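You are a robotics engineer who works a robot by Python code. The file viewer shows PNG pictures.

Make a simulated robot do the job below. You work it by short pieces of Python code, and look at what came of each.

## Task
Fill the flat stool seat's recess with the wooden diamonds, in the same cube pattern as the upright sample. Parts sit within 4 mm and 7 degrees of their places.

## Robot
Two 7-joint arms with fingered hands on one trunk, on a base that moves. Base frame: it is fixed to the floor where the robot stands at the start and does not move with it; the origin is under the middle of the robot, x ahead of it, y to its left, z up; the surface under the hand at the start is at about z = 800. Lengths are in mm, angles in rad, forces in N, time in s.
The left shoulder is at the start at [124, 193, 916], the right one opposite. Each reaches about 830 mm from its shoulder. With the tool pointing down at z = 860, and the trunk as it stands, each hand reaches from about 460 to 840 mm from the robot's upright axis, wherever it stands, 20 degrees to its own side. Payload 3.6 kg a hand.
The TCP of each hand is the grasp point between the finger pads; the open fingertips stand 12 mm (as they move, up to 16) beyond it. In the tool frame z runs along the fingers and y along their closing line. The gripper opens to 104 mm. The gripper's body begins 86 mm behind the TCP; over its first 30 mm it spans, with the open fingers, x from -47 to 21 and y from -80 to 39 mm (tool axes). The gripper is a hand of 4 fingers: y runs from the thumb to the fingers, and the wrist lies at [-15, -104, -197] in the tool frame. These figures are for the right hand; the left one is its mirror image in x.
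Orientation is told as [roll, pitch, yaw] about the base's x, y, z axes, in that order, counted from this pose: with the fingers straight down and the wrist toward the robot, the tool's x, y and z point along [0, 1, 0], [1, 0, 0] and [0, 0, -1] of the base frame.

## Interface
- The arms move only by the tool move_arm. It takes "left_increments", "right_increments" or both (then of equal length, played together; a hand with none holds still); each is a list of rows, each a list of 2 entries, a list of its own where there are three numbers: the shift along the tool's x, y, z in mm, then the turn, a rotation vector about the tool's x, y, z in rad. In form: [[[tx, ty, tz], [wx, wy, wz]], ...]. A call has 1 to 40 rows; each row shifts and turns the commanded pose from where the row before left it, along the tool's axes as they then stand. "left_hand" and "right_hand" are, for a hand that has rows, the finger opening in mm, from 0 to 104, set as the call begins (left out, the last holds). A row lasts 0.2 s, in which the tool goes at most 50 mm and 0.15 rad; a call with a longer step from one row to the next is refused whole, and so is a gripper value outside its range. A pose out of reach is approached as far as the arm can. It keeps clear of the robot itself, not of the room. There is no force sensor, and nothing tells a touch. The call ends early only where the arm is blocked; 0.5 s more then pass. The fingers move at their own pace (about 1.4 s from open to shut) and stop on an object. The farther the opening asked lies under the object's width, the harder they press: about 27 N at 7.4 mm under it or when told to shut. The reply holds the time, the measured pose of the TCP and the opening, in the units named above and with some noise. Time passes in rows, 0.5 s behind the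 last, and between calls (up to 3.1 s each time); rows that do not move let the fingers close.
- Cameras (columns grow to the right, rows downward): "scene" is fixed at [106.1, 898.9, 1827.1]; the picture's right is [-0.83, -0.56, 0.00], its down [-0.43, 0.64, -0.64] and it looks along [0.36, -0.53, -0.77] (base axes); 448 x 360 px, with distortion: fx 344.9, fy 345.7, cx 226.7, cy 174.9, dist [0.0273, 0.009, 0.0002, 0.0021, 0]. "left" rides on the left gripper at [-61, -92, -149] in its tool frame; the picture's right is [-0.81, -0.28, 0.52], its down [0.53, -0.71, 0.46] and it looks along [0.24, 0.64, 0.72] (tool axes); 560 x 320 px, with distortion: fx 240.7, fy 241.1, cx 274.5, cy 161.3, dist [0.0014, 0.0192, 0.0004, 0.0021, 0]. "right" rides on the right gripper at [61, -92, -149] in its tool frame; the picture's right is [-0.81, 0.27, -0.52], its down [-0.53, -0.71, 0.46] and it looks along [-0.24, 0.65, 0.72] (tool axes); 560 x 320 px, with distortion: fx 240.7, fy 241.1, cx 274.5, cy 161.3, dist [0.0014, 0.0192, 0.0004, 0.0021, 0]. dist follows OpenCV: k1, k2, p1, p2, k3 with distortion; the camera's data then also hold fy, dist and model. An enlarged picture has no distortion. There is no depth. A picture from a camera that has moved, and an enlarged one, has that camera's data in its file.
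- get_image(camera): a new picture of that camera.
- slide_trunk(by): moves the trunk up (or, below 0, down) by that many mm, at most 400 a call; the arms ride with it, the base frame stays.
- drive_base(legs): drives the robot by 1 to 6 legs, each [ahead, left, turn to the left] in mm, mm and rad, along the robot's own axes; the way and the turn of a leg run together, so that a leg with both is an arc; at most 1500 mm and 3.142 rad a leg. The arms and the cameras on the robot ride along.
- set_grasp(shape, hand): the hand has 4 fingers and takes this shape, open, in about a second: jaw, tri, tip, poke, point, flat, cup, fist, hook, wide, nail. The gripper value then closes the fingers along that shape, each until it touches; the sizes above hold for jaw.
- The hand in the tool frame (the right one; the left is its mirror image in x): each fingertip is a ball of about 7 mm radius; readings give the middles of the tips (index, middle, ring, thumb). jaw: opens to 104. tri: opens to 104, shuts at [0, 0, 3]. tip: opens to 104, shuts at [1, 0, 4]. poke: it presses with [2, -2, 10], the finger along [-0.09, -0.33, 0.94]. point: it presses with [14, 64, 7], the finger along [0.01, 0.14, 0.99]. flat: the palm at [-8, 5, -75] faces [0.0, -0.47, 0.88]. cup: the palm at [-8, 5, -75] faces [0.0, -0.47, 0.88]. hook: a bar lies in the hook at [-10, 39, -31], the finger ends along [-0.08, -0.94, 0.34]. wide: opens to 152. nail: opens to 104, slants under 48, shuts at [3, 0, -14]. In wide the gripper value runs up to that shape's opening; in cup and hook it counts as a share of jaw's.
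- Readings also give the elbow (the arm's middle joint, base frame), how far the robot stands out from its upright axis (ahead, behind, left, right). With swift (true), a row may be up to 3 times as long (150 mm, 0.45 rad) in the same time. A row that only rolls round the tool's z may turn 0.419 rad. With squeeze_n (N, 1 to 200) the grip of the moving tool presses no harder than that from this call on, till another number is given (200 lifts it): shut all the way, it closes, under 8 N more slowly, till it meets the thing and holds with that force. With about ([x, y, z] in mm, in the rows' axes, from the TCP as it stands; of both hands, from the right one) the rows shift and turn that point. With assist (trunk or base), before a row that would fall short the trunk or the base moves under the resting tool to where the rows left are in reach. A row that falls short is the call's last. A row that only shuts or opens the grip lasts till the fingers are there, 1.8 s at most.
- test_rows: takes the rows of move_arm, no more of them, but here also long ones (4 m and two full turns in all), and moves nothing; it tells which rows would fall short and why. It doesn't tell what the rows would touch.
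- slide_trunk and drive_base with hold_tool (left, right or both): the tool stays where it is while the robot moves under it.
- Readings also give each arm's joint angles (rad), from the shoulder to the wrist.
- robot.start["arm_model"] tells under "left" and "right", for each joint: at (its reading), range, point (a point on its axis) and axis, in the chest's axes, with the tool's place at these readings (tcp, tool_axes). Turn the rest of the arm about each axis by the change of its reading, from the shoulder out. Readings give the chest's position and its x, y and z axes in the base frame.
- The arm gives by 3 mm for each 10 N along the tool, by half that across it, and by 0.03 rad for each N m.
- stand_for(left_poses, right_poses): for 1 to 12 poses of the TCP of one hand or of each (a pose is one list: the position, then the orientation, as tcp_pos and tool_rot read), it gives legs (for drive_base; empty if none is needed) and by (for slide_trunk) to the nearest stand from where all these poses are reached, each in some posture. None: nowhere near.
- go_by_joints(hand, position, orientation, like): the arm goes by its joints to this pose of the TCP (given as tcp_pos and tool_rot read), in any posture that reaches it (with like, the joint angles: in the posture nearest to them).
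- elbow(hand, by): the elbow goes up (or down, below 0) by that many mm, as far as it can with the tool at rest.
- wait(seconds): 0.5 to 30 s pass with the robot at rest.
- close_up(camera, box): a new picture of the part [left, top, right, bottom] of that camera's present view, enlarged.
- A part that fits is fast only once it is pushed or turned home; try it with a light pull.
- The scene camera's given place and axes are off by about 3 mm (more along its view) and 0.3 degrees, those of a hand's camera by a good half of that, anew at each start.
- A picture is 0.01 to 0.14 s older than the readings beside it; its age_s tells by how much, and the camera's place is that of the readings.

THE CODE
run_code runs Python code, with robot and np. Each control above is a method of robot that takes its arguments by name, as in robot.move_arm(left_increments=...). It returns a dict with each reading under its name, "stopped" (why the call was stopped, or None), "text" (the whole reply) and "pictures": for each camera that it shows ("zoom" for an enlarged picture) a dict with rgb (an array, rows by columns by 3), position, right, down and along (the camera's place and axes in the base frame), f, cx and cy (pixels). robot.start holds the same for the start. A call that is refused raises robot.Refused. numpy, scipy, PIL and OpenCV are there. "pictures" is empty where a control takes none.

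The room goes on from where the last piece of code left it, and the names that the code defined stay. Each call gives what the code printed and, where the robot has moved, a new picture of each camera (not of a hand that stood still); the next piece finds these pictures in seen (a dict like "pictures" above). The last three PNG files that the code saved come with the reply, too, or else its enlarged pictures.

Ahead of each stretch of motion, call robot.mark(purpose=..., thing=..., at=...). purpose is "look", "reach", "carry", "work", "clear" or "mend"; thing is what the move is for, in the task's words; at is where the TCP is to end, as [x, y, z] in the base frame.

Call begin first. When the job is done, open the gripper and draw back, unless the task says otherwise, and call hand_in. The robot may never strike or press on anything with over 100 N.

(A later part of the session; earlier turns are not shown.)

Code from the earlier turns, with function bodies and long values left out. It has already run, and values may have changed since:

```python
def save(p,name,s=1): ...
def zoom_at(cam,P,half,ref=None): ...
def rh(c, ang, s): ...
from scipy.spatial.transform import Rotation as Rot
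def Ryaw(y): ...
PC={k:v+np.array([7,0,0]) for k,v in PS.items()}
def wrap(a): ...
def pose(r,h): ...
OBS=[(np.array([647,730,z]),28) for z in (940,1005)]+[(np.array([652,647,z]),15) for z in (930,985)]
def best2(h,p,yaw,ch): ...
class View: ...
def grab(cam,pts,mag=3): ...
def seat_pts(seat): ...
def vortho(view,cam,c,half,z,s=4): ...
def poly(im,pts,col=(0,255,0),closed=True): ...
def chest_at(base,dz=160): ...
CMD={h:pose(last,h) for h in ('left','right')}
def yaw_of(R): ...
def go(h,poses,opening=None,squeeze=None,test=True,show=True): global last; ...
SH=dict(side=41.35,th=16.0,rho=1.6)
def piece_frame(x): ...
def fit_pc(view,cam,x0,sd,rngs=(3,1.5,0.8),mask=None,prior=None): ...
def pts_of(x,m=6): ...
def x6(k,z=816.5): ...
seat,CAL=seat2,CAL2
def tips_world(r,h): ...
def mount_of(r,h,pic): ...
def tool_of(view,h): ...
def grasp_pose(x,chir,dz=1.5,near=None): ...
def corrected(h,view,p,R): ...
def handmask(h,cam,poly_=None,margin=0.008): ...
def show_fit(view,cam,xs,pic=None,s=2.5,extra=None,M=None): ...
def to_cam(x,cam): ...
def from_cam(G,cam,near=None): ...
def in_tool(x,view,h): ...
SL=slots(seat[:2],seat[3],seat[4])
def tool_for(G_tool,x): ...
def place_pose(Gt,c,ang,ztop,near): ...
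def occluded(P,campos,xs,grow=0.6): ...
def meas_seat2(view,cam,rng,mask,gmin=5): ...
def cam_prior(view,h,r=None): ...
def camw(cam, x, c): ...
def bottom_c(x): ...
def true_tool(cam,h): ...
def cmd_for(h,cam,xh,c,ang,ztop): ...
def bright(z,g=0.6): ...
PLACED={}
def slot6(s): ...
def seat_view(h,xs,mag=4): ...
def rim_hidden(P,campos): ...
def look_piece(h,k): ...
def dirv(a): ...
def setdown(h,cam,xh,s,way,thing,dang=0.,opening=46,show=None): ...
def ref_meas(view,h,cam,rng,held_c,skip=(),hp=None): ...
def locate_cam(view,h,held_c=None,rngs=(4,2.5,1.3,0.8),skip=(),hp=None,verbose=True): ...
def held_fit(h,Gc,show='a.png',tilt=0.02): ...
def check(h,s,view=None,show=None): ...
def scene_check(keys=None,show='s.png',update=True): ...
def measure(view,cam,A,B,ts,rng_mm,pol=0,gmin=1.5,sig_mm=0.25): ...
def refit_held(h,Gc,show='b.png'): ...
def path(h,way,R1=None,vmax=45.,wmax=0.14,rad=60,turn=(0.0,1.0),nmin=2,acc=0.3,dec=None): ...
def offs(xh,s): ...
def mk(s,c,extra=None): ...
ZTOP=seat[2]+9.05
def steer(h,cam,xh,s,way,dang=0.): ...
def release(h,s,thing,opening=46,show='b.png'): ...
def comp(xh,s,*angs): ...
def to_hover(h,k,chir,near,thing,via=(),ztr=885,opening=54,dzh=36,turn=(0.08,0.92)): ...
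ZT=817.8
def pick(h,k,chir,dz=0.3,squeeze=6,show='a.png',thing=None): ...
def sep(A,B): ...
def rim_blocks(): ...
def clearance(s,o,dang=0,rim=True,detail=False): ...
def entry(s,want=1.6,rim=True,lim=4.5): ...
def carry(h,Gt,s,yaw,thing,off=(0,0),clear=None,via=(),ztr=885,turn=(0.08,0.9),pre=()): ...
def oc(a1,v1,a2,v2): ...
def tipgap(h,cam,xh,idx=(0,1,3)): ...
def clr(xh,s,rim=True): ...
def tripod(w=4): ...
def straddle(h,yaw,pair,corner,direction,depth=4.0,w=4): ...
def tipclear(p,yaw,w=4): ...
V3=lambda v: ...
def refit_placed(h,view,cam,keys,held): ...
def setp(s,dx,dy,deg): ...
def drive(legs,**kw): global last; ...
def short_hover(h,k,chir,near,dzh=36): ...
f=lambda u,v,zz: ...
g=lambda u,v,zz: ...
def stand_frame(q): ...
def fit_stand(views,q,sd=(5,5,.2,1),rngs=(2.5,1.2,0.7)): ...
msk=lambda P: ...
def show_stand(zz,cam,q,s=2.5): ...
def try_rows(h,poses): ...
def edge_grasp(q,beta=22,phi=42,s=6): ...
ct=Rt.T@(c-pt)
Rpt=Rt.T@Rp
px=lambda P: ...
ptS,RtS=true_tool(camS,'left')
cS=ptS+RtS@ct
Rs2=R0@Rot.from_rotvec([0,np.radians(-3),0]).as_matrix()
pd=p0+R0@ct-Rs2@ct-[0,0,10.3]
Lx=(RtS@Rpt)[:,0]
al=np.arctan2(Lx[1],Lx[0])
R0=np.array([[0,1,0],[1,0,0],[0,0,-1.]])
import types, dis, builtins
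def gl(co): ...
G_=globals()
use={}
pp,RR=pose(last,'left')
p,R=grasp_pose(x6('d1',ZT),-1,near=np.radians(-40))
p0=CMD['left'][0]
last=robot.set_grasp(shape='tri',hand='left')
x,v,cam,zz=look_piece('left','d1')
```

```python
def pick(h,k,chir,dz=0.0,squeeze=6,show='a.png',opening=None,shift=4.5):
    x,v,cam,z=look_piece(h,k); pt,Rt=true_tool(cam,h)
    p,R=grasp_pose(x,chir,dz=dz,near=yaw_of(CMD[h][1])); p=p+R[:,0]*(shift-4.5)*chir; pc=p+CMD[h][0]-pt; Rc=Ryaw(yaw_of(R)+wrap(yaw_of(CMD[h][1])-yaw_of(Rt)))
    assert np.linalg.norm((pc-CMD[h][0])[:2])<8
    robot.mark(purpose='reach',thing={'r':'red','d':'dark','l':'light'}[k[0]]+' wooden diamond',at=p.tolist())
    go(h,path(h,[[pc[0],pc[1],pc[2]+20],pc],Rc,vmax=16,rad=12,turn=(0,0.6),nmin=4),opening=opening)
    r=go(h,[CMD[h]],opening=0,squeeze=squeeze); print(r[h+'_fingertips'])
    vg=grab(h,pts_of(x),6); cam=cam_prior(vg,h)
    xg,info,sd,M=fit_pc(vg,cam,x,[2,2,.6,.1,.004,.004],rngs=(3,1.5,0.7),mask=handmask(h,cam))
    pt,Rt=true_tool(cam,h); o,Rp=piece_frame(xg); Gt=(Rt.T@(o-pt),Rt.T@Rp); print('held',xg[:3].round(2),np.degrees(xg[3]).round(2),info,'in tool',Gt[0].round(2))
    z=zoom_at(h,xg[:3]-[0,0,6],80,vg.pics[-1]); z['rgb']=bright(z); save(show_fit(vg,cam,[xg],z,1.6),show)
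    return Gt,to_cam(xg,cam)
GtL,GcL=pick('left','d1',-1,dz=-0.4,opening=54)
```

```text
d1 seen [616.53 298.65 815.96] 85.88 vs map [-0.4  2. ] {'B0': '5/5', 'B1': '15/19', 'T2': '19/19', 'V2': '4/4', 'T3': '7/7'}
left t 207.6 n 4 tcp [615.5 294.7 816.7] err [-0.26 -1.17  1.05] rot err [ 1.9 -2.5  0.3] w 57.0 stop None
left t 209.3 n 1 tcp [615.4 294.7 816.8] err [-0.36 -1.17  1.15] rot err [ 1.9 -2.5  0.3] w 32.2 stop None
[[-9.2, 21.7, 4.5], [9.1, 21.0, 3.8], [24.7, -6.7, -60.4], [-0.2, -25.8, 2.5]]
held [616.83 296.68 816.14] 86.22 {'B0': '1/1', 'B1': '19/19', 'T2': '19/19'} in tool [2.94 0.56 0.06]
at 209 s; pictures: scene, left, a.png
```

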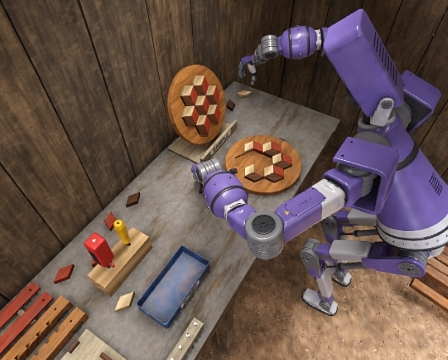

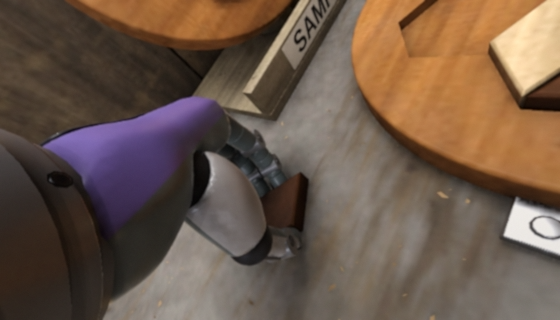

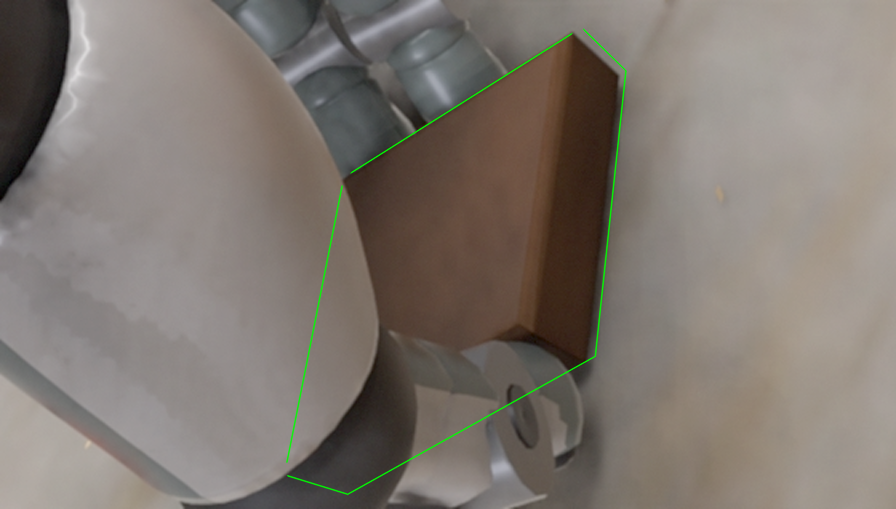

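```python
vg=grab('left',pts_of(x),6); cam=cam_prior(vg,'left'); pt,Rt=true_tool(cam,'left'); xg=from_cam(GcL,cam); xg[:3]+=Rt[:,0]*1.3
xg,info,sd,M=fit_pc(vg,cam,xg,[.5,.5,.3,.02,.004,.004],rngs=(0.6,0.5),mask=handmask('left',cam))
o,Rp=piece_frame(xg); GtL=(Rt.T@(o-pt),Rt.T@Rp); GcL=to_cam(xg,cam); print(GtL[0],info)
e=entry('D1',1.6)
carry('left',GtL,'D1',-88,'dark wooden diamond',off=e,ztr=872,turn=(0.1,0.85))
xh,vp,cam=held_fit('left',GcL); GcL=to_cam(xh,cam); comp(xh,'D1',150,90); clr(xh,'D1'); print(tipgap('left',cam,xh))
```

```text
[4.103 0.515 0.019] {'B0': '1/1', 'B1': '19/19', 'T2': '19/19', 'V2': '4/4'}
entry [ 1. -4.] {'L3': 1.6, 'rim': 1.84}
left t 212.4 n 13 tcp [542.  135.2 852.1] err [-1.09 -0.91  0.59] rot err [-4.1  1.8  1.5] w 32.1 stop None
[[-9.2, 21.7, 4.5], [8.1, 21.0, 3.0], [25.1, -4.3, -66.4], [-0.3, -26.6, 2.8]] [2.009, 1.023, -1.482, 1.906, 1.915, -1.059, -0.763]
cam corr [0.02 0.65 1.72] [ 0.8 -2.  -1.5] sd [0.08 0.08 0.19] n 573 inl 429
   T2:0.1 T4:0.0 T5:0.1 | R7.T2:0.1 R7.T3:0.0 R5.T2:-0.3 R5.T3:0.0 L5.T1:0.2 L5.T2:-0.1 R2.B1:0.3 R2.T2:0.0 R2.T3:-0.0 D7.T2:0.1 D7.T3:-0.0 R6.T2:-0.3 R6.T3:0.1 D6.T1:-0.0 D6.T2:-0.0 D6.T3:-0.0 L3.T1:0.5 L3.T2:0.1 L3.T3:-0.6 D3.B1:0.6 D3.T2:-0.1 D3.T3:0.4 D5.B0:0.1 D5.T2:0.0 D5.T3:-0.2 L6.B0:-0.5 L6.T1:0.2 L6.T2:0.2 L6.B3:0.3 L7.T1:-0.9 L7.T2:0.4 L7.B3:0.7
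held [545.19 135.53 853.81] 32.73 slip [-0.59  0.49  0.1 ] [ 0.07 -0.08 -0.15] {'B0': '0/1', 'B1': '19/19', 'T2': '19/19', 'V2': '2/4'} sd [0.17 0.34 0.39]
along {150: 0.32, 90: -1.86} deg 0.09 top over tops 19.23 tilt [0.  0.2]
clear {'L3': -1.4, 'rim': 2.11}
[11.552 10.033  9.941]
at 212 s; pictures: scene, left, a.png
```

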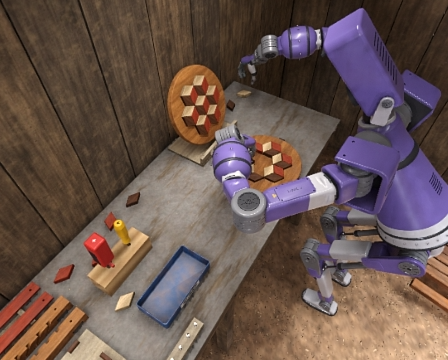

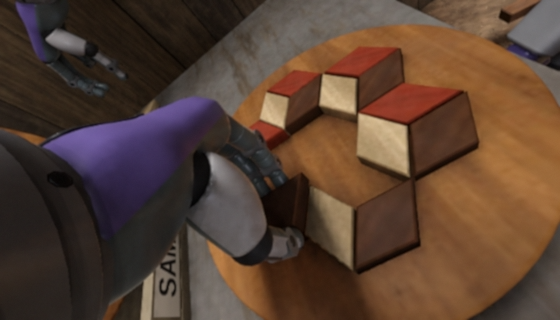

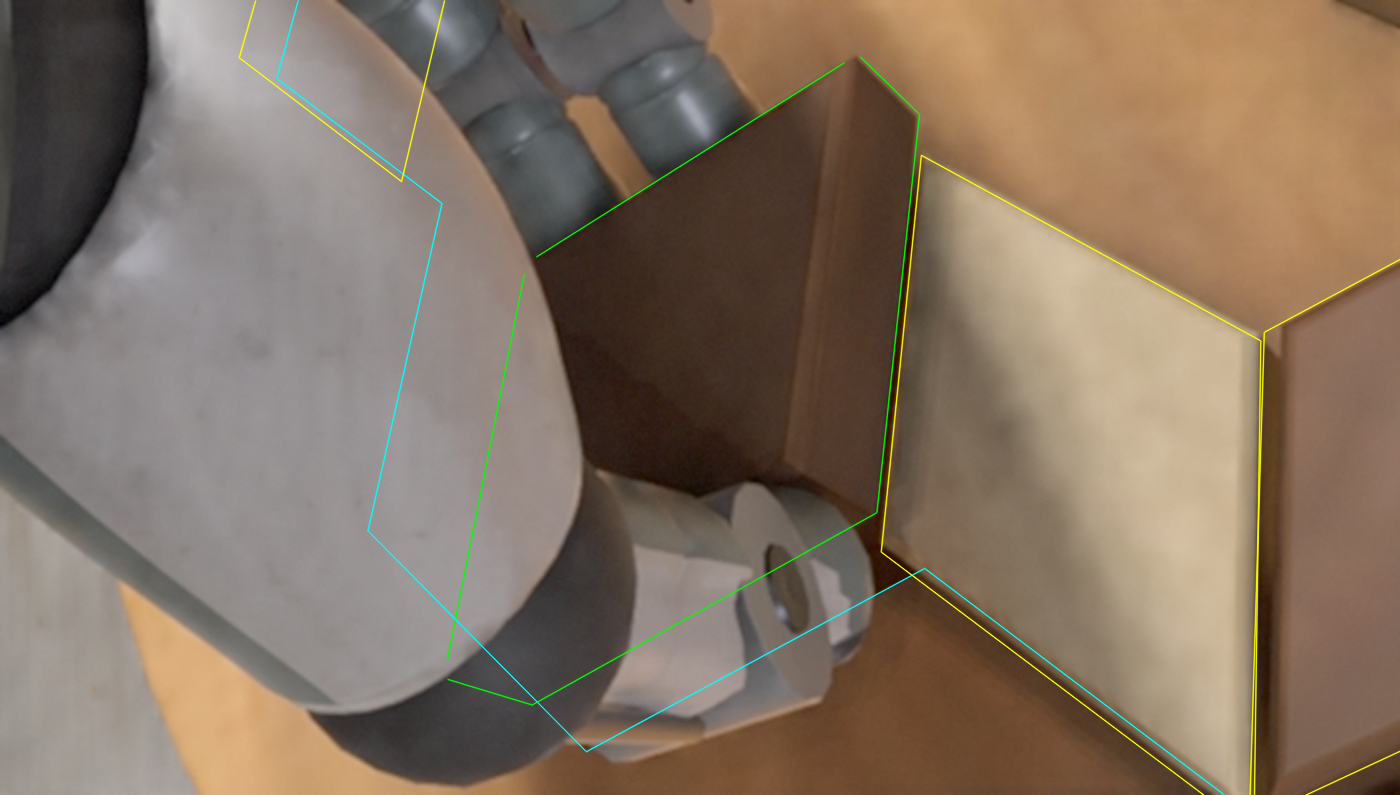

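```python
e=oc(150,-3.3,90,-2.6); print(e,clearance('D1',e,detail=True))
robot.mark(purpose='carry',thing='dark wooden diamond',at=[SL['D1'][0],SL['D1'][1],ZTOP+5])
steer('left',cam,xh,'D1',[(e,18.5),(e,13),(e,7.5),(e,4.8),(oc(150,-1.2,90,-1.0),4.6),(oc(150,0.3,90,0.0),4.6)])
xh,vp,cam=held_fit('left',GcL); GcL=to_cam(xh,cam); comp(xh,'D1',150,90); refit_placed('left',vp,cam,['L3','D3'],[xh]); clr(xh,'D1')
```

```text
[ 2.427 -2.491] {'L3': 2.17, 'rim': -0.18}
left t 213.8 n 6 tcp [542.5 137.6 837.5] err [-1.6  -0.43  0.62] rot err [-4.  -0.2  3.1] w 30.8 stop None
cam corr [ 0.93 -0.44  1.76] [ 3.4 -0.9 -3.2] sd [0.08 0.08 0.22] n 556 inl 443
   T4:0.1 T5:-0.2 | R7.T2:0.0 R7.T3:0.0 R5.T2:-0.2 R5.T3:0.0 L5.T1:0.2 L5.T2:-0.0 R2.B1:0.2 R2.T2:0.0 R2.T3:0.1 D7.T2:0.1 D7.T3:0.0 R6.T2:-0.2 R6.T3:0.2 D6.T1:0.1 D6.T2:-0.0 D6.T3:-0.3 L3.T1:0.1 L3.T3:-0.6 D3.B1:0.3 D3.T2:-0.1 D3.T3:-0.6 D5.B0:0.1 D5.T2:0.1 D5.T3:-0.2 L6.B0:-0.6 L6.T1:0.2 L6.T2:0.3 L6.B3:0.5 L7.T1:-0.8 L7.T2:0.4 L7.B3:0.8
held [545.78 137.06 838.81] 32.03 slip [-1.01  0.06 -0.02] [-0.58 -0.03  0.05] {'B1': '1/3', 'T2': '17/18', 'V2': '1/3'} sd [0.33 0.38 0.39]
along {150: 0.52, 90: -0.34} deg -0.61 top over tops 4.23 tilt [0.1 0.2]
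L3 off [ 0.75 -0.73] deg -0.08 {'V0': '1/2', 'T1': '19/19', 'T3': '16/17'} sd [0.28 0.43]
D3 off [ 0.87 -1.18] deg -1.1 {'B1': '7/18', 'T2': '17/19', 'V2': '3/4', 'T3': '5/5'} sd [0.08 0.06]
clear {'L3': -1.35, 'rim': 0.53}
at 214 s; pictures: scene, left, a.png
```

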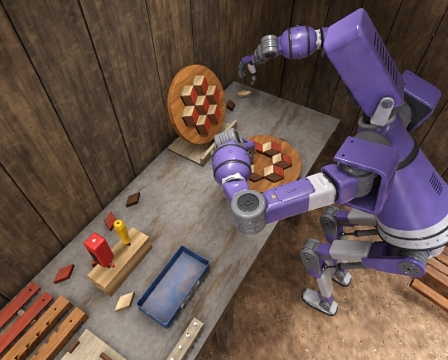

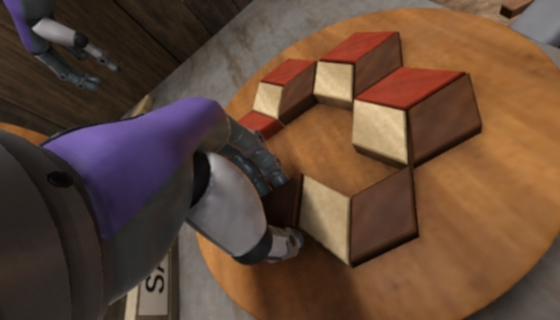

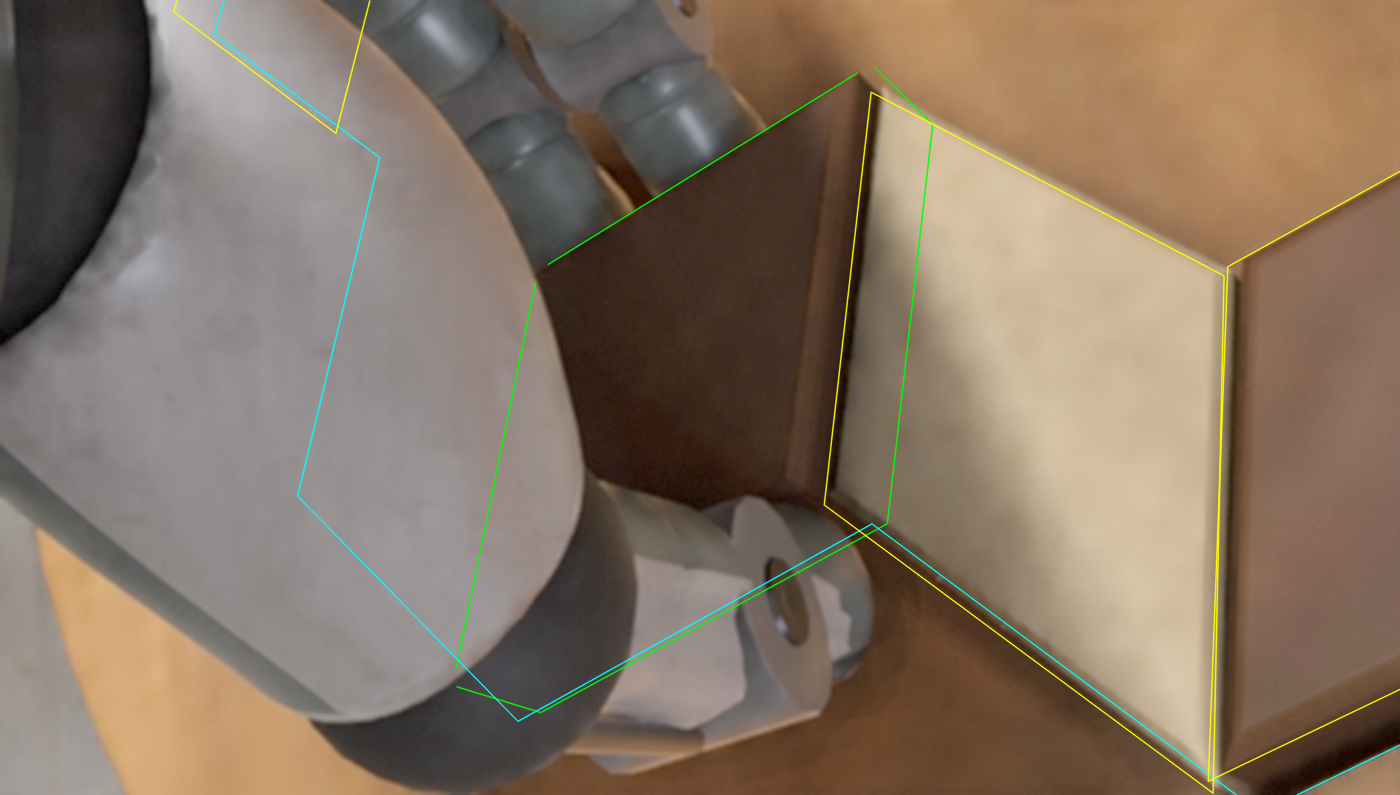

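```python
pt,Rt=true_tool(cam,'left'); xh[:3]-=Rt[:,0]*1.0; xh[3]+=np.radians(0.5); comp(xh,'D1',150,90)
steer('left',cam,xh,'D1',[(oc(150,0.2,90,0.7),4.3),(oc(150,0.5,90,0.8),4.1)])
go('left',[CMD['left']],opening=0,squeeze=1)
release('left','D1','dark wooden diamond',opening=46)
v=seat_view('left',[slot6('D1')]); cam=locate_cam(v,'left',skip=('D1','L3','D3'),verbose=False); refit_placed('left',v,cam,['D1','L3','D3'],[])
```

```text
along {150: 1.39, 90: -0.34} deg -0.11 top over tops 4.23 tilt [0.1 0.2]
left t 214.3 n 2 tcp [544.3 137.3 838.5] err [-1.43 -1.94  1.75] rot err [-4.1  1.8  1.2] w 30.7 stop None
left t 215.0 n 1 tcp [544.5 137.5 838.5] err [-1.23 -1.74  1.75] rot err [-4.1  1.8  1.2] w 32.5 stop None
left t 216.4 n 1 tcp [545.2 138.2 837.8] err [-0.53 -1.04  1.05] rot err [-4.1  1.8  1.2] w 45.7 stop None
cam corr [-0.27 -0.21  1.23] [ 0.6 -2.5  0.3] sd [0.1  0.09 0.23] n 476 inl 396
D1 off [-0.03  0.75] deg -0.47 {'T2': '3/4'} sd [0.6  0.29]
L3 off [ 0.13 -0.83] deg 0.14 {'V0': '2/3', 'T1': '19/19', 'T3': '18/19'} sd [0.3  0.46]
D3 off [ 0.7  -1.13] deg -1.14 {'V0': '1/1', 'B1': '8/11', 'T2': '18/19', 'V2': '3/3', 'T3': '0/2'} sd [0.08 0.06]
at 216 s; pictures: scene, left, b.png
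```

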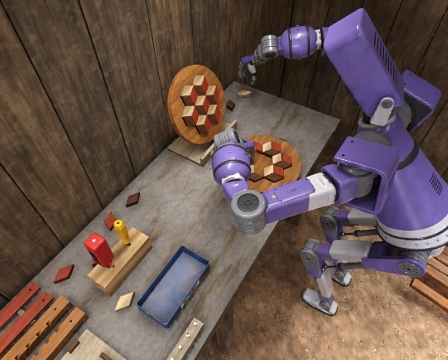

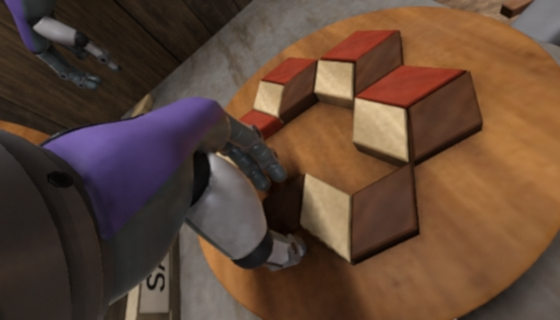

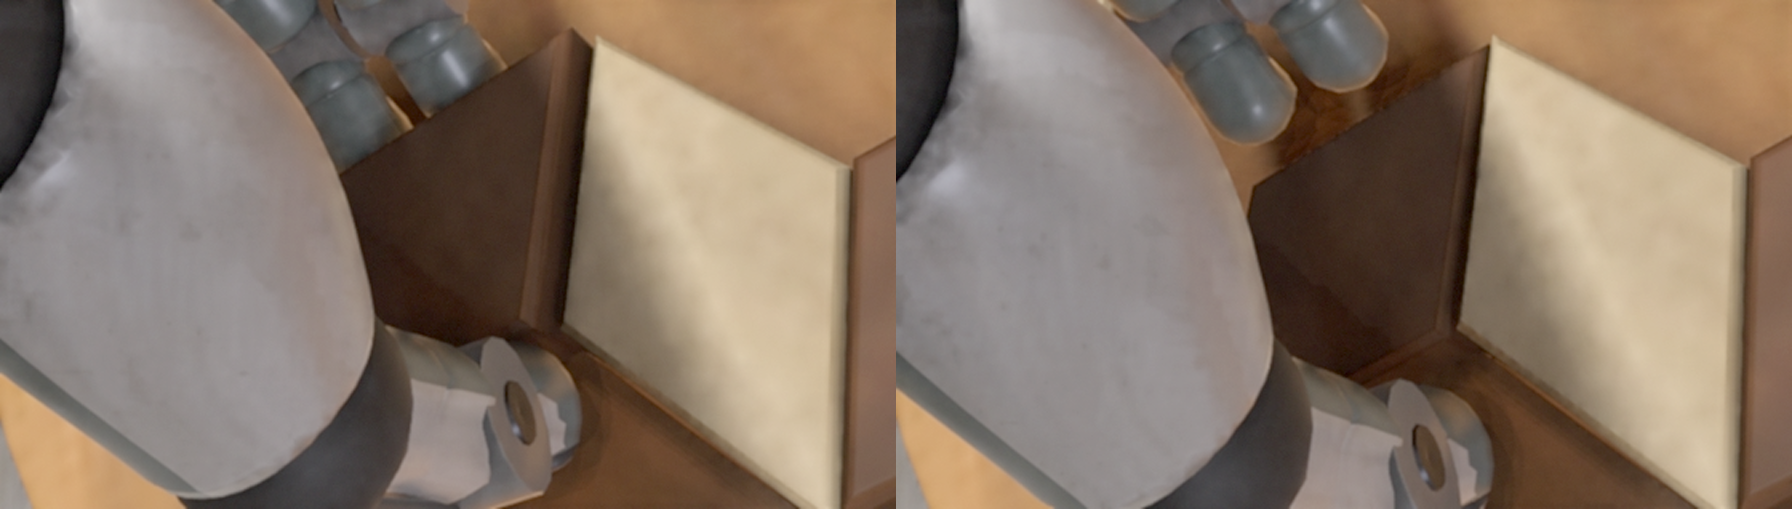

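```python
print(OBS, {k:np.r_[v[:2],np.degrees(v[2])].round(1) for k,v in PC.items() if k in('d2','l5','r5','r6','r7','l6','d3')})
import time; t0=time.time()
J=[('r5',[72,-108,12]),('r6',[-32,28]),('r7',[96,-84,36,-24]),('l5',[25]),('d2',[-30,30])]
for base in [(80,400,-35),(100,430,-25),(110,450,-35),(90,400,-15),(110,480,-45)]:
    ch=chest_at((base[0],base[1],np.radians(base[2])))
    print(base,{k:[round(float(best2('left',[PC[k][0],PC[k][1],ZT],y,ch)),2) for y in ys] for k,ys in J})
    print('    L',{s:[round(float(best2('left',[SL[s][0],SL[s][1],ZTOP+12],y,ch)),2) for y in ys] for s,ys in [('R1',[32,-88]),('R3',[32,-88]),('R4',[32,-88]),('L4',[32,-28]),('D4',[-28,-88])]},round(time.time()-t0))
```

```text
[(array([647, 730, 940]), 28), (array([ 647,  730, 1005]), 28), (array([652, 647, 930]), 15), (array([652, 647, 985]), 15)] {'d2': array([795.6, 492.3, -89.7]), 'r5': array([795., 600., -47.]), 'r6': array([771.8, 813.3,  88.3]), 'l5': array([555.4, 769.9,  84.7]), 'd3': array([ 801.8, -145.9,  -45.3]), 'l6': array([ 797.1, -250.6,   41.3]), 'r7': array([727., 711., -84.])}
(80, 400, -35) {'r5': [0.42, -1.0, 0.5], 'r6': [0.81, -0.3], 'r7': [0.53, -0.3, -0.3, -0.3], 'l5': [0.24], 'd2': [0.44, 0.61]}
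    L {'R1': [0.4, 0.75], 'R3': [0.29, 0.45], 'R4': [0.25, 0.71], 'L4': [0.31, 0.6], 'D4': [0.53, 0.58]} 0
(100, 430, -25) {'r5': [0.4, -0.3, 0.26], 'r6': [0.99, -0.3], 'r7': [0.28, -0.3, -0.3, -0.3], 'l5': [0.09], 'd2': [0.25, 0.59]}
    L {'R1': [0.12, 0.69], 'R3': [0.15, 0.66], 'R4': [-0.07, 0.54], 'L4': [0.04, 0.41], 'D4': [0.42, 0.66]} 0
(110, 450, -35) {'r5': [0.27, 0.33, 0.38], 'r6': [0.84, -0.3], 'r7': [0.4, 0.49, -0.3, -0.3], 'l5': [0.03], 'd2': [0.34, 0.56]}
    L {'R1': [0.27, 0.84], 'R3': [0.28, 0.55], 'R4': [0.09, 0.72], 'L4': [0.18, 0.55], 'D4': [0.52, 0.69]} 0
(90, 400, -15) {'r5': [0.48, -1.0, 0.18], 'r6': [0.84, -0.3], 'r7': [0.19, -0.3, -0.3, -0.3], 'l5': [0.2], 'd2': [0.2, 0.63]}
    L {'R1': [-0.01, 0.52], 'R3': [0.06, 0.63], 'R4': [-0.21, 0.4], 'L4': [-0.11, 0.29], 'D4': [0.31, 0.51]} 0
(110, 480, -45) {'r5': [0.37, 0.37, 0.48], 'r6': [0.76, -0.3], 'r7': [0.53, 0.43, -0.3, -0.3], 'l5': [0.0], 'd2': [0.44, 0.49]}
    L {'R1': [0.37, 0.78], 'R3': [0.3, 0.5], 'R4': [0.22, 0.79], 'L4': [0.29, 0.6], 'D4': [0.55, 0.64]} 0
at 216 s; pictures: none, as the robot has not moved
```

```python
p0=CMD['left'][0]; pe=np.array([345,425,935.])
robot.mark(purpose='clear',thing='dark wooden diamond',at=pe.tolist())
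go('left',path('left',[p0+[0,0,55],pe],Ryaw(0.),rad=35,turn=(0.15,1.0)),opening=54); print(last['left_joint angles'],last['left_elbow'])
out=scene_check(['D1','L3','D3','L6','L2','R2'])
short_hover('right','l6',1,-18)
GtR,GcR=pick('right','l6',1,dz=-0.2)
```

```text
left t 220.4 n 18 tcp [344.3 423.1 935.9] err [-0.7 -1.9  0.9] rot err [-2. -1. -0.] w 53.5 stop None
[2.162, 2.384, -1.353, 2.429, 1.7, -1.068, 0.068] [-47.1, 427.8, 1087.3]
D1 off [0.36 0.44] deg -1.16 T2:-0.03(19) T3:0.02(19) sd [0.15 0.11]
L3 off [-0.19 -0.05] deg 1.15 T1:-0.01(19) T2:0.01(11) sd [0.1  0.15]
D3 off [ 1.19 -1.15] deg -0.57 T2:-0.01(19) sd [0.29 0.15]
L6 off [ 0.43 -0.5 ] deg -1.43 T1:-0.03(19) T2:-0.01(19) B3:0.06(13) sd [0.07 0.11]
L2 off [0.69 0.25] deg -0.23 B0:-0.12(18) T1:-0.03(19) T2:-0.06(19) B3:-0.59(2) sd [0.07 0.12]
R2 off [0.48 0.52] deg -0.04 B0:-0.08(2) B1:0.01(19) T2:0.04(11) T3:0.01(19) sd [0.12 0.08]
right t 221.7 n 4 tcp [ 800.4 -245.4  853.7] err [ 1.89  0.98 -0.1 ] rot err [-0.9  3.5 -2.4] w 51.8 stop None
l6 seen [ 796.72 -249.5   818.64] 41.55 vs map [-0.3  1.1] {'B0': '19/19', 'V0': '4/4', 'B1': '7/7', 'T2': '9/9', 'T3': '19/19'}
right t 223.0 n 4 tcp [ 797.1 -245.8  818.7] err [-0.11  0.78  0.45] rot err [ 1.6  1.6 -1.2] w 51.8 stop None
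right t 224.3 n 1 tcp [ 797.2 -245.8  818.8] err [-0.01  0.78  0.55] rot err [ 1.6  1.6 -1.2] w 30.6 stop None
[[9.2, 21.9, 3.9], [-8.2, 21.5, 3.8], [-25.3, -6.3, -56.6], [0.7, -26.0, 2.9]]
held [ 794.79 -249.25  818.8 ] 41.07 {'B0': '19/19', 'V0': '4/4', 'B1': '1/1', 'T3': '19/19'} in tool [-4.18 -1.27 -0.25]
at 224 s; pictures: scene, right, left, s.png, a.png
```

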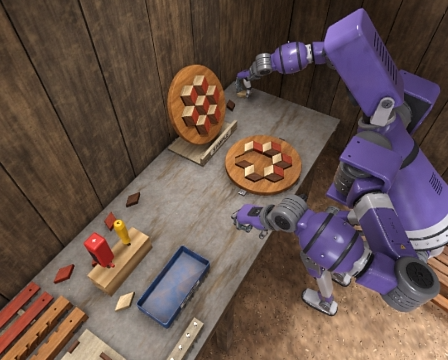

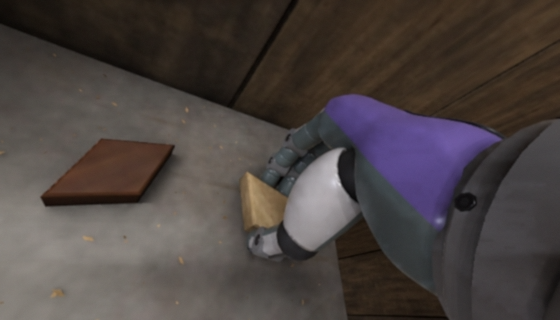

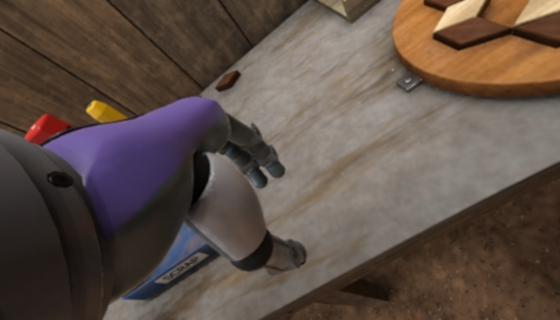

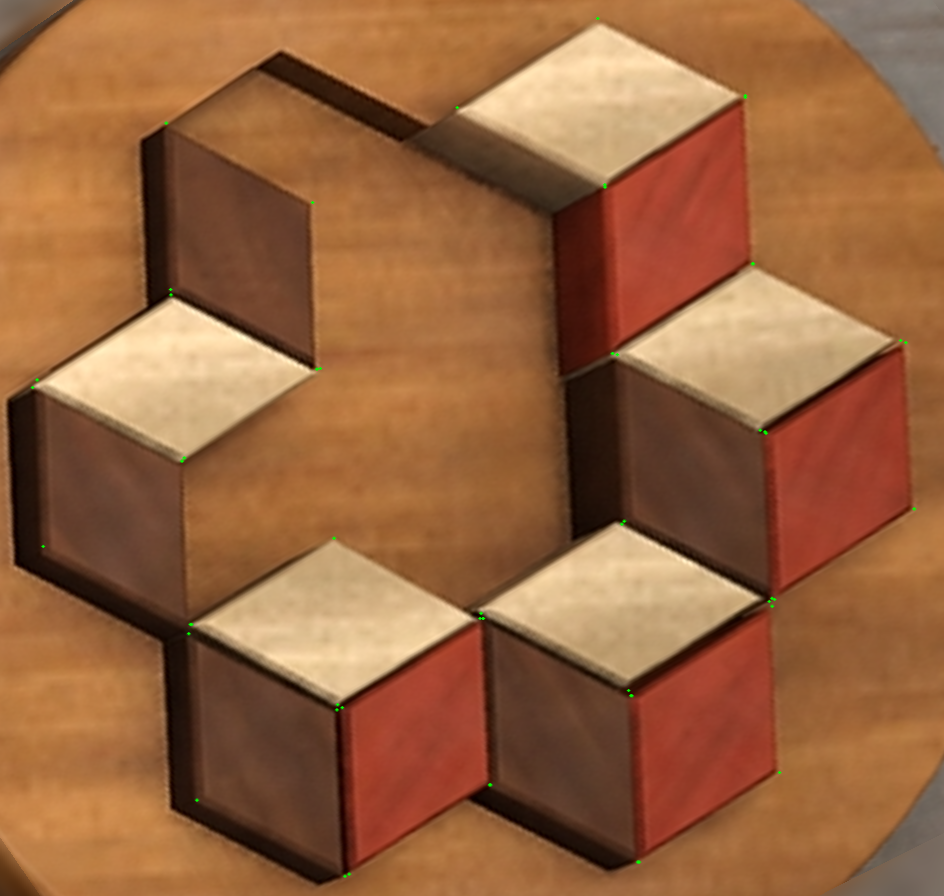

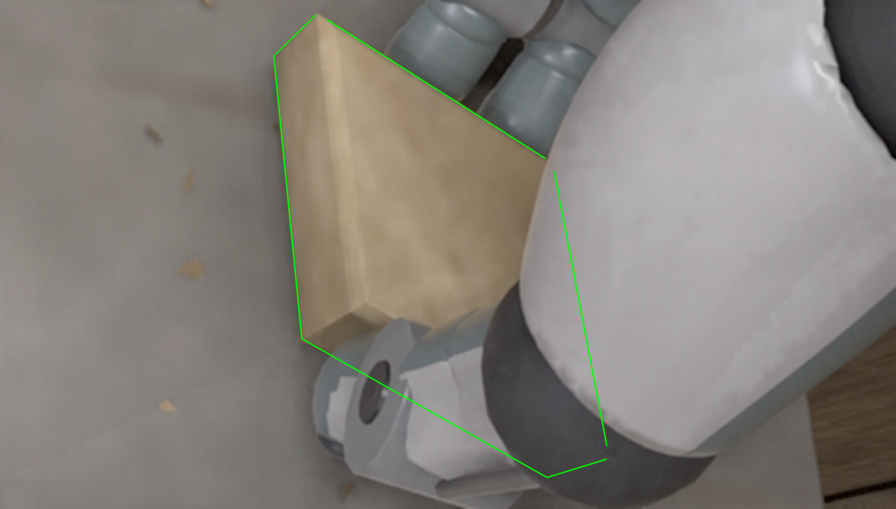

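```python
e=oc(150,-2.0,30,-2.5); print(e)
carry('right',GtR,'L1',32,'light wooden diamond',off=e,via=[[590,-150,885]],ztr=885)
xh,vp,cam=held_fit('right',GcR); GcR=to_cam(xh,cam); comp(xh,'L1',150,30); refit_placed('right',vp,cam,['D1','L3','D3'],[xh]); clr(xh,'L1'); print(tipgap('right',cam,xh))
```

```text
[-0.081 -4.509]
right t 228.4 n 18 tcp [577.8 120.9 856.4] err [1.08 1.72 1.16] rot err [-3.6  0.  -4.5] w 31.0 stop None
[[9.1, 20.8, 4.6], [-9.1, 20.8, 3.9], [-25.9, -4.0, -64.7], [-1.1, -25.1, 2.9]] [2.388, 0.185, -1.894, 1.81, -2.065, 0.97, -1.855]
cam corr [-0.23 -0.51 -1.01] [-0.7  0.1 -2.1] sd [0.1  0.1  0.15] n 236 inl 206
    | R2.T0:0.4 R2.B1:-0.2 L2.B0:0.1 L2.T2:0.1 L2.T3:-0.3 D6.T0:-0.1 L3.B1:0.6 L3.T2:-0.1 L3.T3:-0.0 D3.T0:0.1 D3.T1:-0.1 D3.B2:-0.3 L6.T0:-0.1 L6.T3:-0.3 D1.T0:0.0 D1.T2:-0.1 D1.T3:0.1
held [579.77 116.33 855.56] 92.07 slip [1.48 0.59 0.21] [-0.23  0.32  0.92] {'B0': '19/19', 'V0': '4/4', 'B1': '0/1', 'T3': '19/19'} sd [0.29 0.23 0.38]
along {150: -2.5, 30: -1.84} deg -0.57 top over tops 20.97 tilt [0.1 0.9]
D1 off [-0.7   0.46] deg -1.17 {'T0': '19/19', 'T2': '19/19', 'V2': '1/1', 'T3': '16/19'} sd [0.07 0.04]
L3 off [-0.35 -0.22] deg -0.01 {'B1': '13/19', 'T2': '4/4', 'V2': '4/4', 'T3': '19/19'} sd [0.07 0.1 ]
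D3 off [ 1.37 -1.04] deg -0.76 {'T0': '19/19', 'T1': '19/19', 'B2': '19/19', 'V2': '0/4'} sd [0.04 0.03]
clear {'L2': -1.14, 'D1': 3.53, 'rim': -2.31}
[12.175 11.421 10.281]
at 228 s; pictures: scene, right, a.png
```

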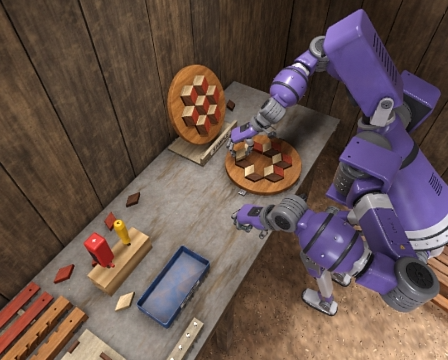

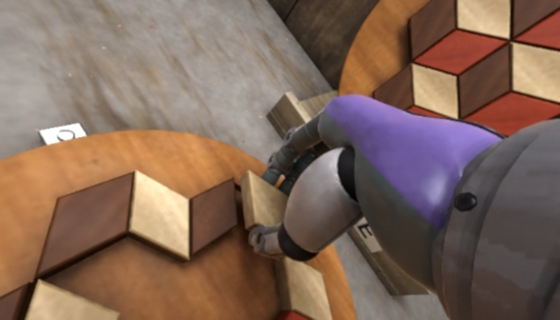

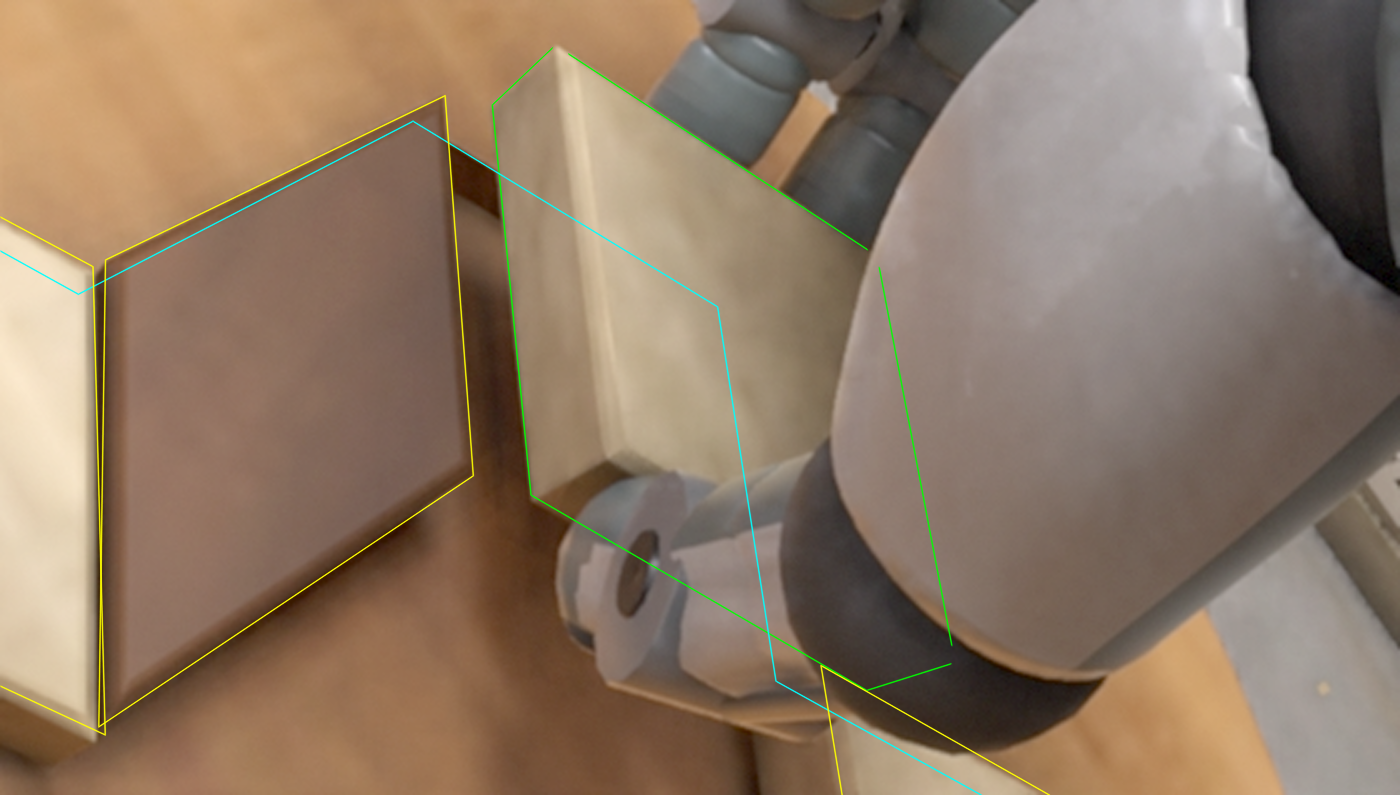

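```python
for a,b in [(-0.5,-1.5),(-0.5,-2),(-0.3,-2.2),(0,-2.2),(-1,-1)]: print(a,b,clearance('L1',oc(150,a,30,b),detail=True))
e=oc(150,-0.4,30,-2.0)
robot.mark(purpose='carry',thing='light wooden diamond',at=[SL['L1'][0],SL['L1'][1],ZTOP+4])
steer('right',cam,xh,'L1',[(e,20),(e,17.5),(e,13),(e,9.6),(oc(150,0.9,30,-1.6),9.3),(oc(150,1.7,30,-1.4),9.3)],dang=np.radians(-0.3))
xh,vp,cam=held_fit('right',GcR); GcR=to_cam(xh,cam); comp(xh,'L1',150,30); refit_placed('right',vp,cam,['D1','L3','D3'],[xh]); clr(xh,'L1')
```

```text
-0.5 -1.5 {'L2': 0.58, 'D1': 1.2, 'rim': -0.21}
-0.5 -2 {'L2': 0.58, 'D1': 1.21, 'rim': -0.21}
-0.3 -2.2 {'L2': 0.78, 'D1': 1.01, 'rim': -0.01}
0 -2.2 {'L2': 1.08, 'D1': 0.71, 'rim': 0.29}
-1 -1 {'L2': 0.08, 'D1': 1.69, 'rim': -0.71}
right t 229.9 n 6 tcp [574.8 124.6 844.3] err [0.48 0.9  0.73] rot err [-2.5  2.  -3.2] w 29.5 stop None
cam corr [ 0.4  -1.27 -1.27] [0.9 0.3 0.1] sd [0.08 0.12 0.16] n 200 inl 178
    | R2.T0:0.9 R2.B1:-0.0 L2.B0:0.0 L2.T2:0.1 L2.T3:-0.3 D6.T0:-0.2 L3.B1:0.2 L3.T2:-0.2 L3.T3:-0.1 D3.T0:0.1 D3.T1:-0.1 D3.B2:-0.1 L6.T0:-0.5 L6.T3:0.0 D1.T0:0.2 D1.T2:0.1
held [578.52 118.06 843.16] 92.37 slip [ 0.72 -1.53  0.09] [-0.21  0.11 -0.08] {'B0': '17/17', 'V0': '1/3', 'B1': '0/1', 'T3': '18/18'} sd [0.3  0.24 0.39]
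along {150: -0.59, 30: -1.92} deg -0.27 top over tops 8.58 tilt [0.3 0.8]
D1 off [-0.06  0.54] deg -0.34 {'T0': '19/19', 'T2': '18/19', 'T3': '19/19'} sd [0.08 0.04]
L3 off [-0.53 -0.13] deg -0.26 {'B1': '14/19', 'T2': '15/19', 'V2': '1/3', 'T3': '19/19'} sd [0.04 0.06]
D3 off [ 1.39 -0.94] deg -0.47 {'T0': '17/19', 'T1': '19/19', 'B2': '19/19', 'V2': '2/4'} sd [0.04 0.03]
clear {'L2': 0.63, 'D1': 1.34, 'rim': -0.35}
at 230 s; pictures: scene, right, a.png
```

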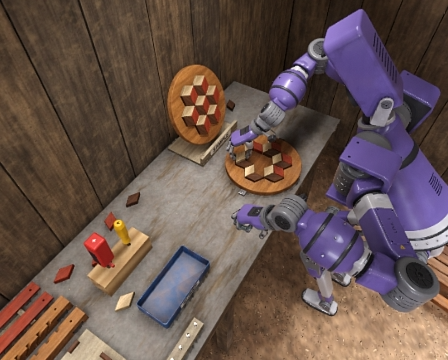

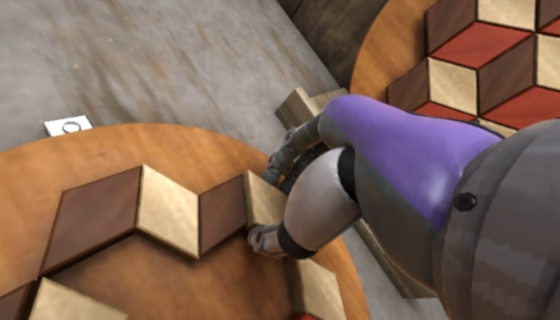

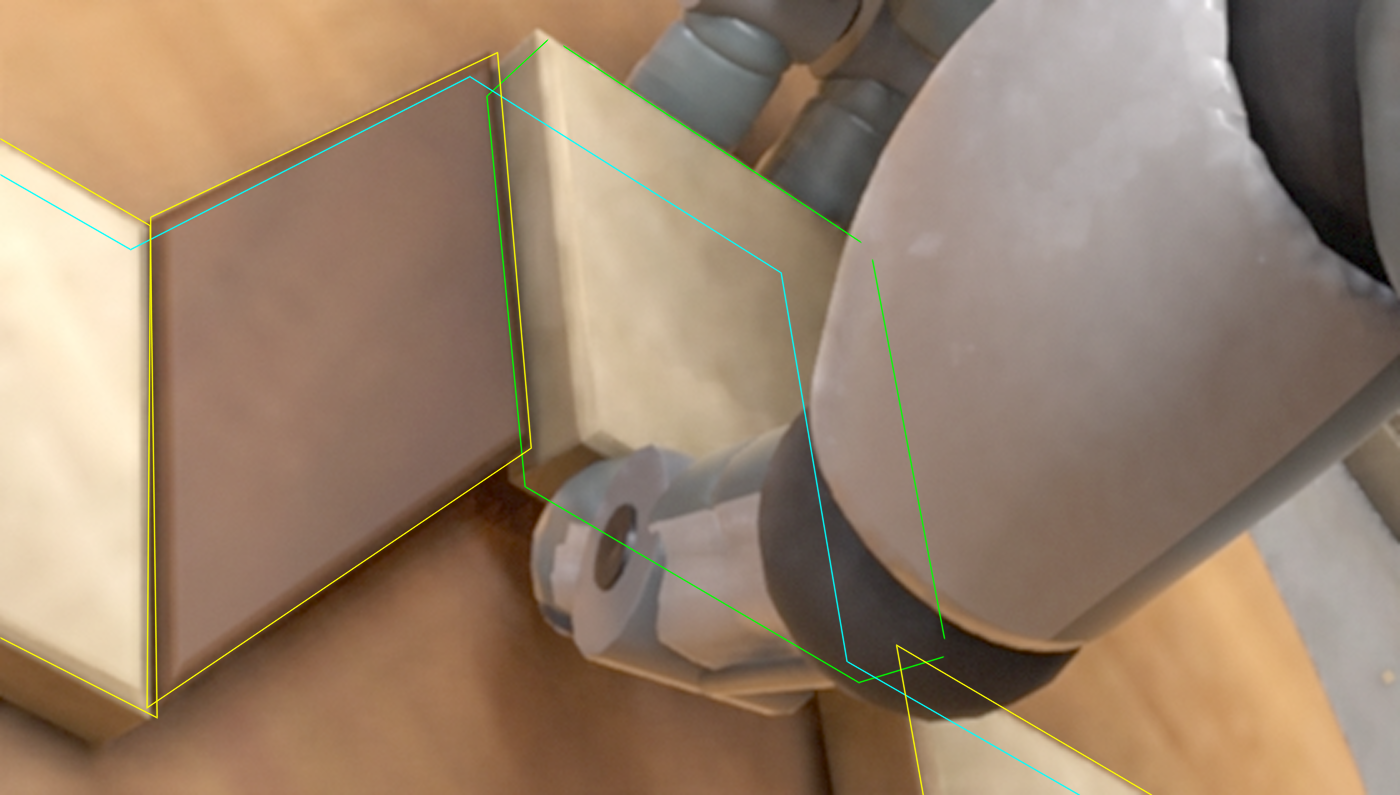

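```python
pt,Rt=true_tool(cam,'right'); xh[:2]+=dirv(150)*1.45+dirv(30)*0.7; GcR=to_cam(xh,cam); comp(xh,'L1',150,30)
def topview(v,cam,c,half,s=8,z=None,keys=None,name='b.png',extra=()):
    im,px=vortho(v,cam,c,half,ZTOP-0.6 if z is None else z,s); im=(255*(im/255.)**0.7).astype(np.uint8)
    for k,x in PLACED.items():
        if keys is None or k in keys: poly(im,px(rh(x[:2],x[3],SH['side'])),(0,255,0))
    poly(im,px(seat_pts(seat)['T']),(0,255,255))
    for P,col in extra: poly(im,px(P),col)
    save(im,name)
topview(vp,cam,[515,150],(70,60))
```

```text
along {150: 0.51, 30: -1.95} deg -0.27 top over tops 8.58 tilt [0.3 0.8]
at 230 s; pictures: b.png
```

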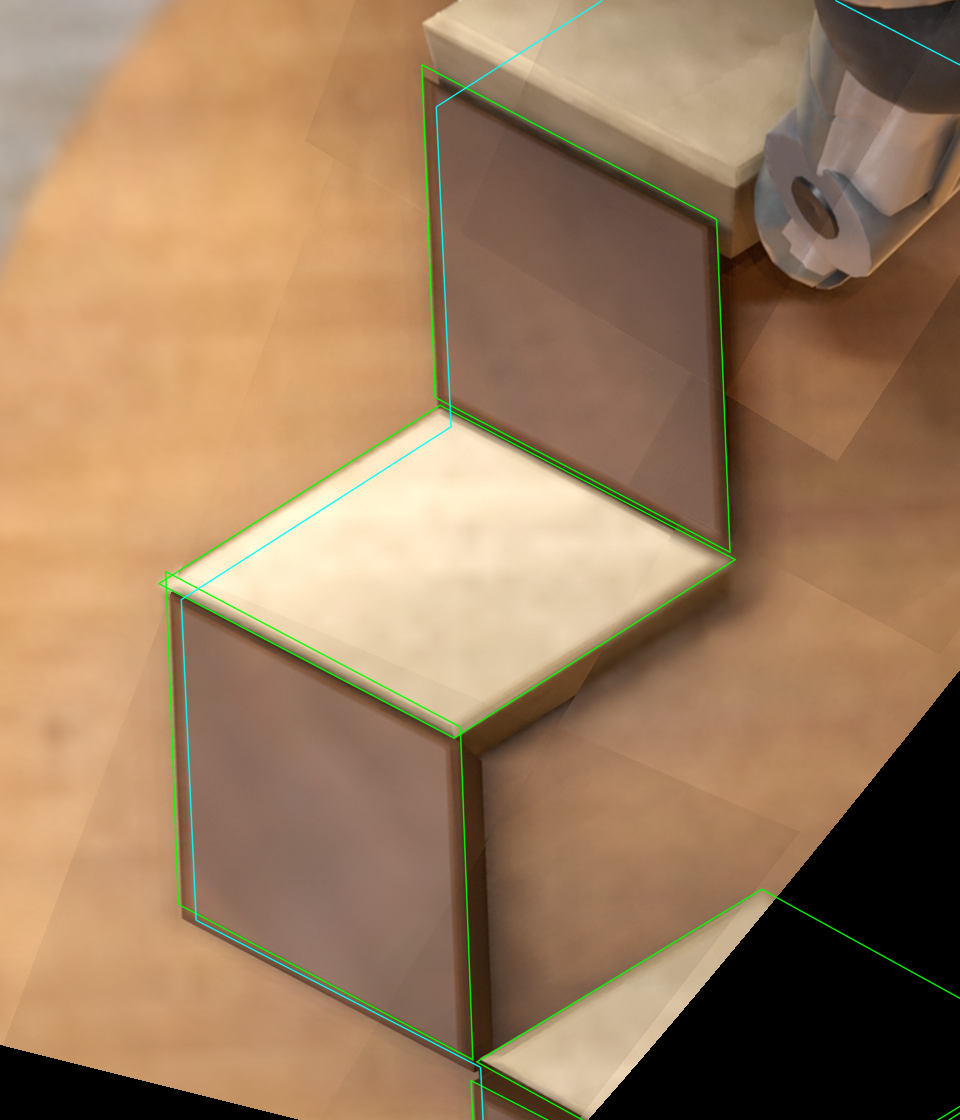

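```python
setp('D3',-0.3,-0.6,-0.4); setp('D1',-0.3,0.5,-0.3)
cam=locate_cam(vp,'right',held_c=GcR); xh=from_cam(GcR,cam); refit_placed('right',vp,cam,['D3','L3'],[xh]); comp(xh,'L1',150,30); clr(xh,'L1')
n1=float((bottom_c(xh)[:2]-SL['L1'][:2])@dirv(150))
steer('right',cam,xh,'L1',[(oc(150,n1,30,-1.9),6.5),(oc(150,n1-0.2,30,-1.7),4.3),(oc(150,n1-0.3,30,-0.3),4.0),(oc(150,n1-0.3,30,0.6),4.0)],dang=np.radians(-0.1))
cam=locate_cam(seat_view('right',[]),'right',held_c=GcR,verbose=False); xh=from_cam(GcR,cam); comp(xh,'L1',150,30); print(last['right_fingertips'])
zz=zoom_at('right',xh[:3]-[0,0,8],80); zz['rgb']=bright(zz,0.8)
save(show_fit(View([zz]),cam,[xh],zz,2.2,extra=[(seat_pts(seat)['T'],(0,255,255))]),'a.png')
```

```text
cam corr [ 0.27 -1.36 -0.98] [ 1.9  0.6 -2.1] sd [0.07 0.1  0.16] n 231 inl 216
    | R2.T0:0.6 R2.B1:-0.1 L2.B0:0.1 L2.T2:0.1 L2.T3:-0.5 D6.T0:0.3 L3.B1:-0.0 L3.T2:-0.0 L3.T3:0.1 D3.T0:-0.2 D3.T1:0.1 D3.B2:0.1 D3.T3:0.0 L6.T0:-0.0 L6.T3:0.1 D1.T0:0.0 D1.T2:-0.0
D3 off [-0.41 -0.75] deg -0.57 {'T0': '18/19', 'T1': '19/19', 'B2': '19/19', 'V2': '1/1', 'T3': '11/11', 'V3': '2/3'} sd [0.03 0.03]
L3 off [-0.45 -0.03] deg -0.5 {'B1': '14/19', 'T2': '15/19', 'V2': '1/3', 'T3': '19/19'} sd [0.04 0.06]
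along {150: 0.6, 30: -2.11} deg -0.4 top over tops 8.85 tilt [0.3 0.8]
clear {'L2': 1.89, 'D1': 0.35, 'rim': 0.82}
right t 230.9 n 4 tcp [577.7 125.6 838. ] err [ 1.77 -0.57 -0.71] rot err [-3.   2.8 -8.5] w 29.5 stop None
cam corr [-0.13 -0.21 -0.52] [ 3.3  1.3 -1.2] sd [0.07 0.09 0.16] n 231 inl 205
along {150: 0.38, 30: 0.36} deg -0.36 top over tops 3.46 tilt [0.4 1. ]
[[9.1, 20.8, 4.6], [-9.1, 20.8, 3.9], [-25.9, -4.0, -64.7], [-0.5, -25.9, 3.6]]
at 231 s; pictures: scene, right, a.png
```

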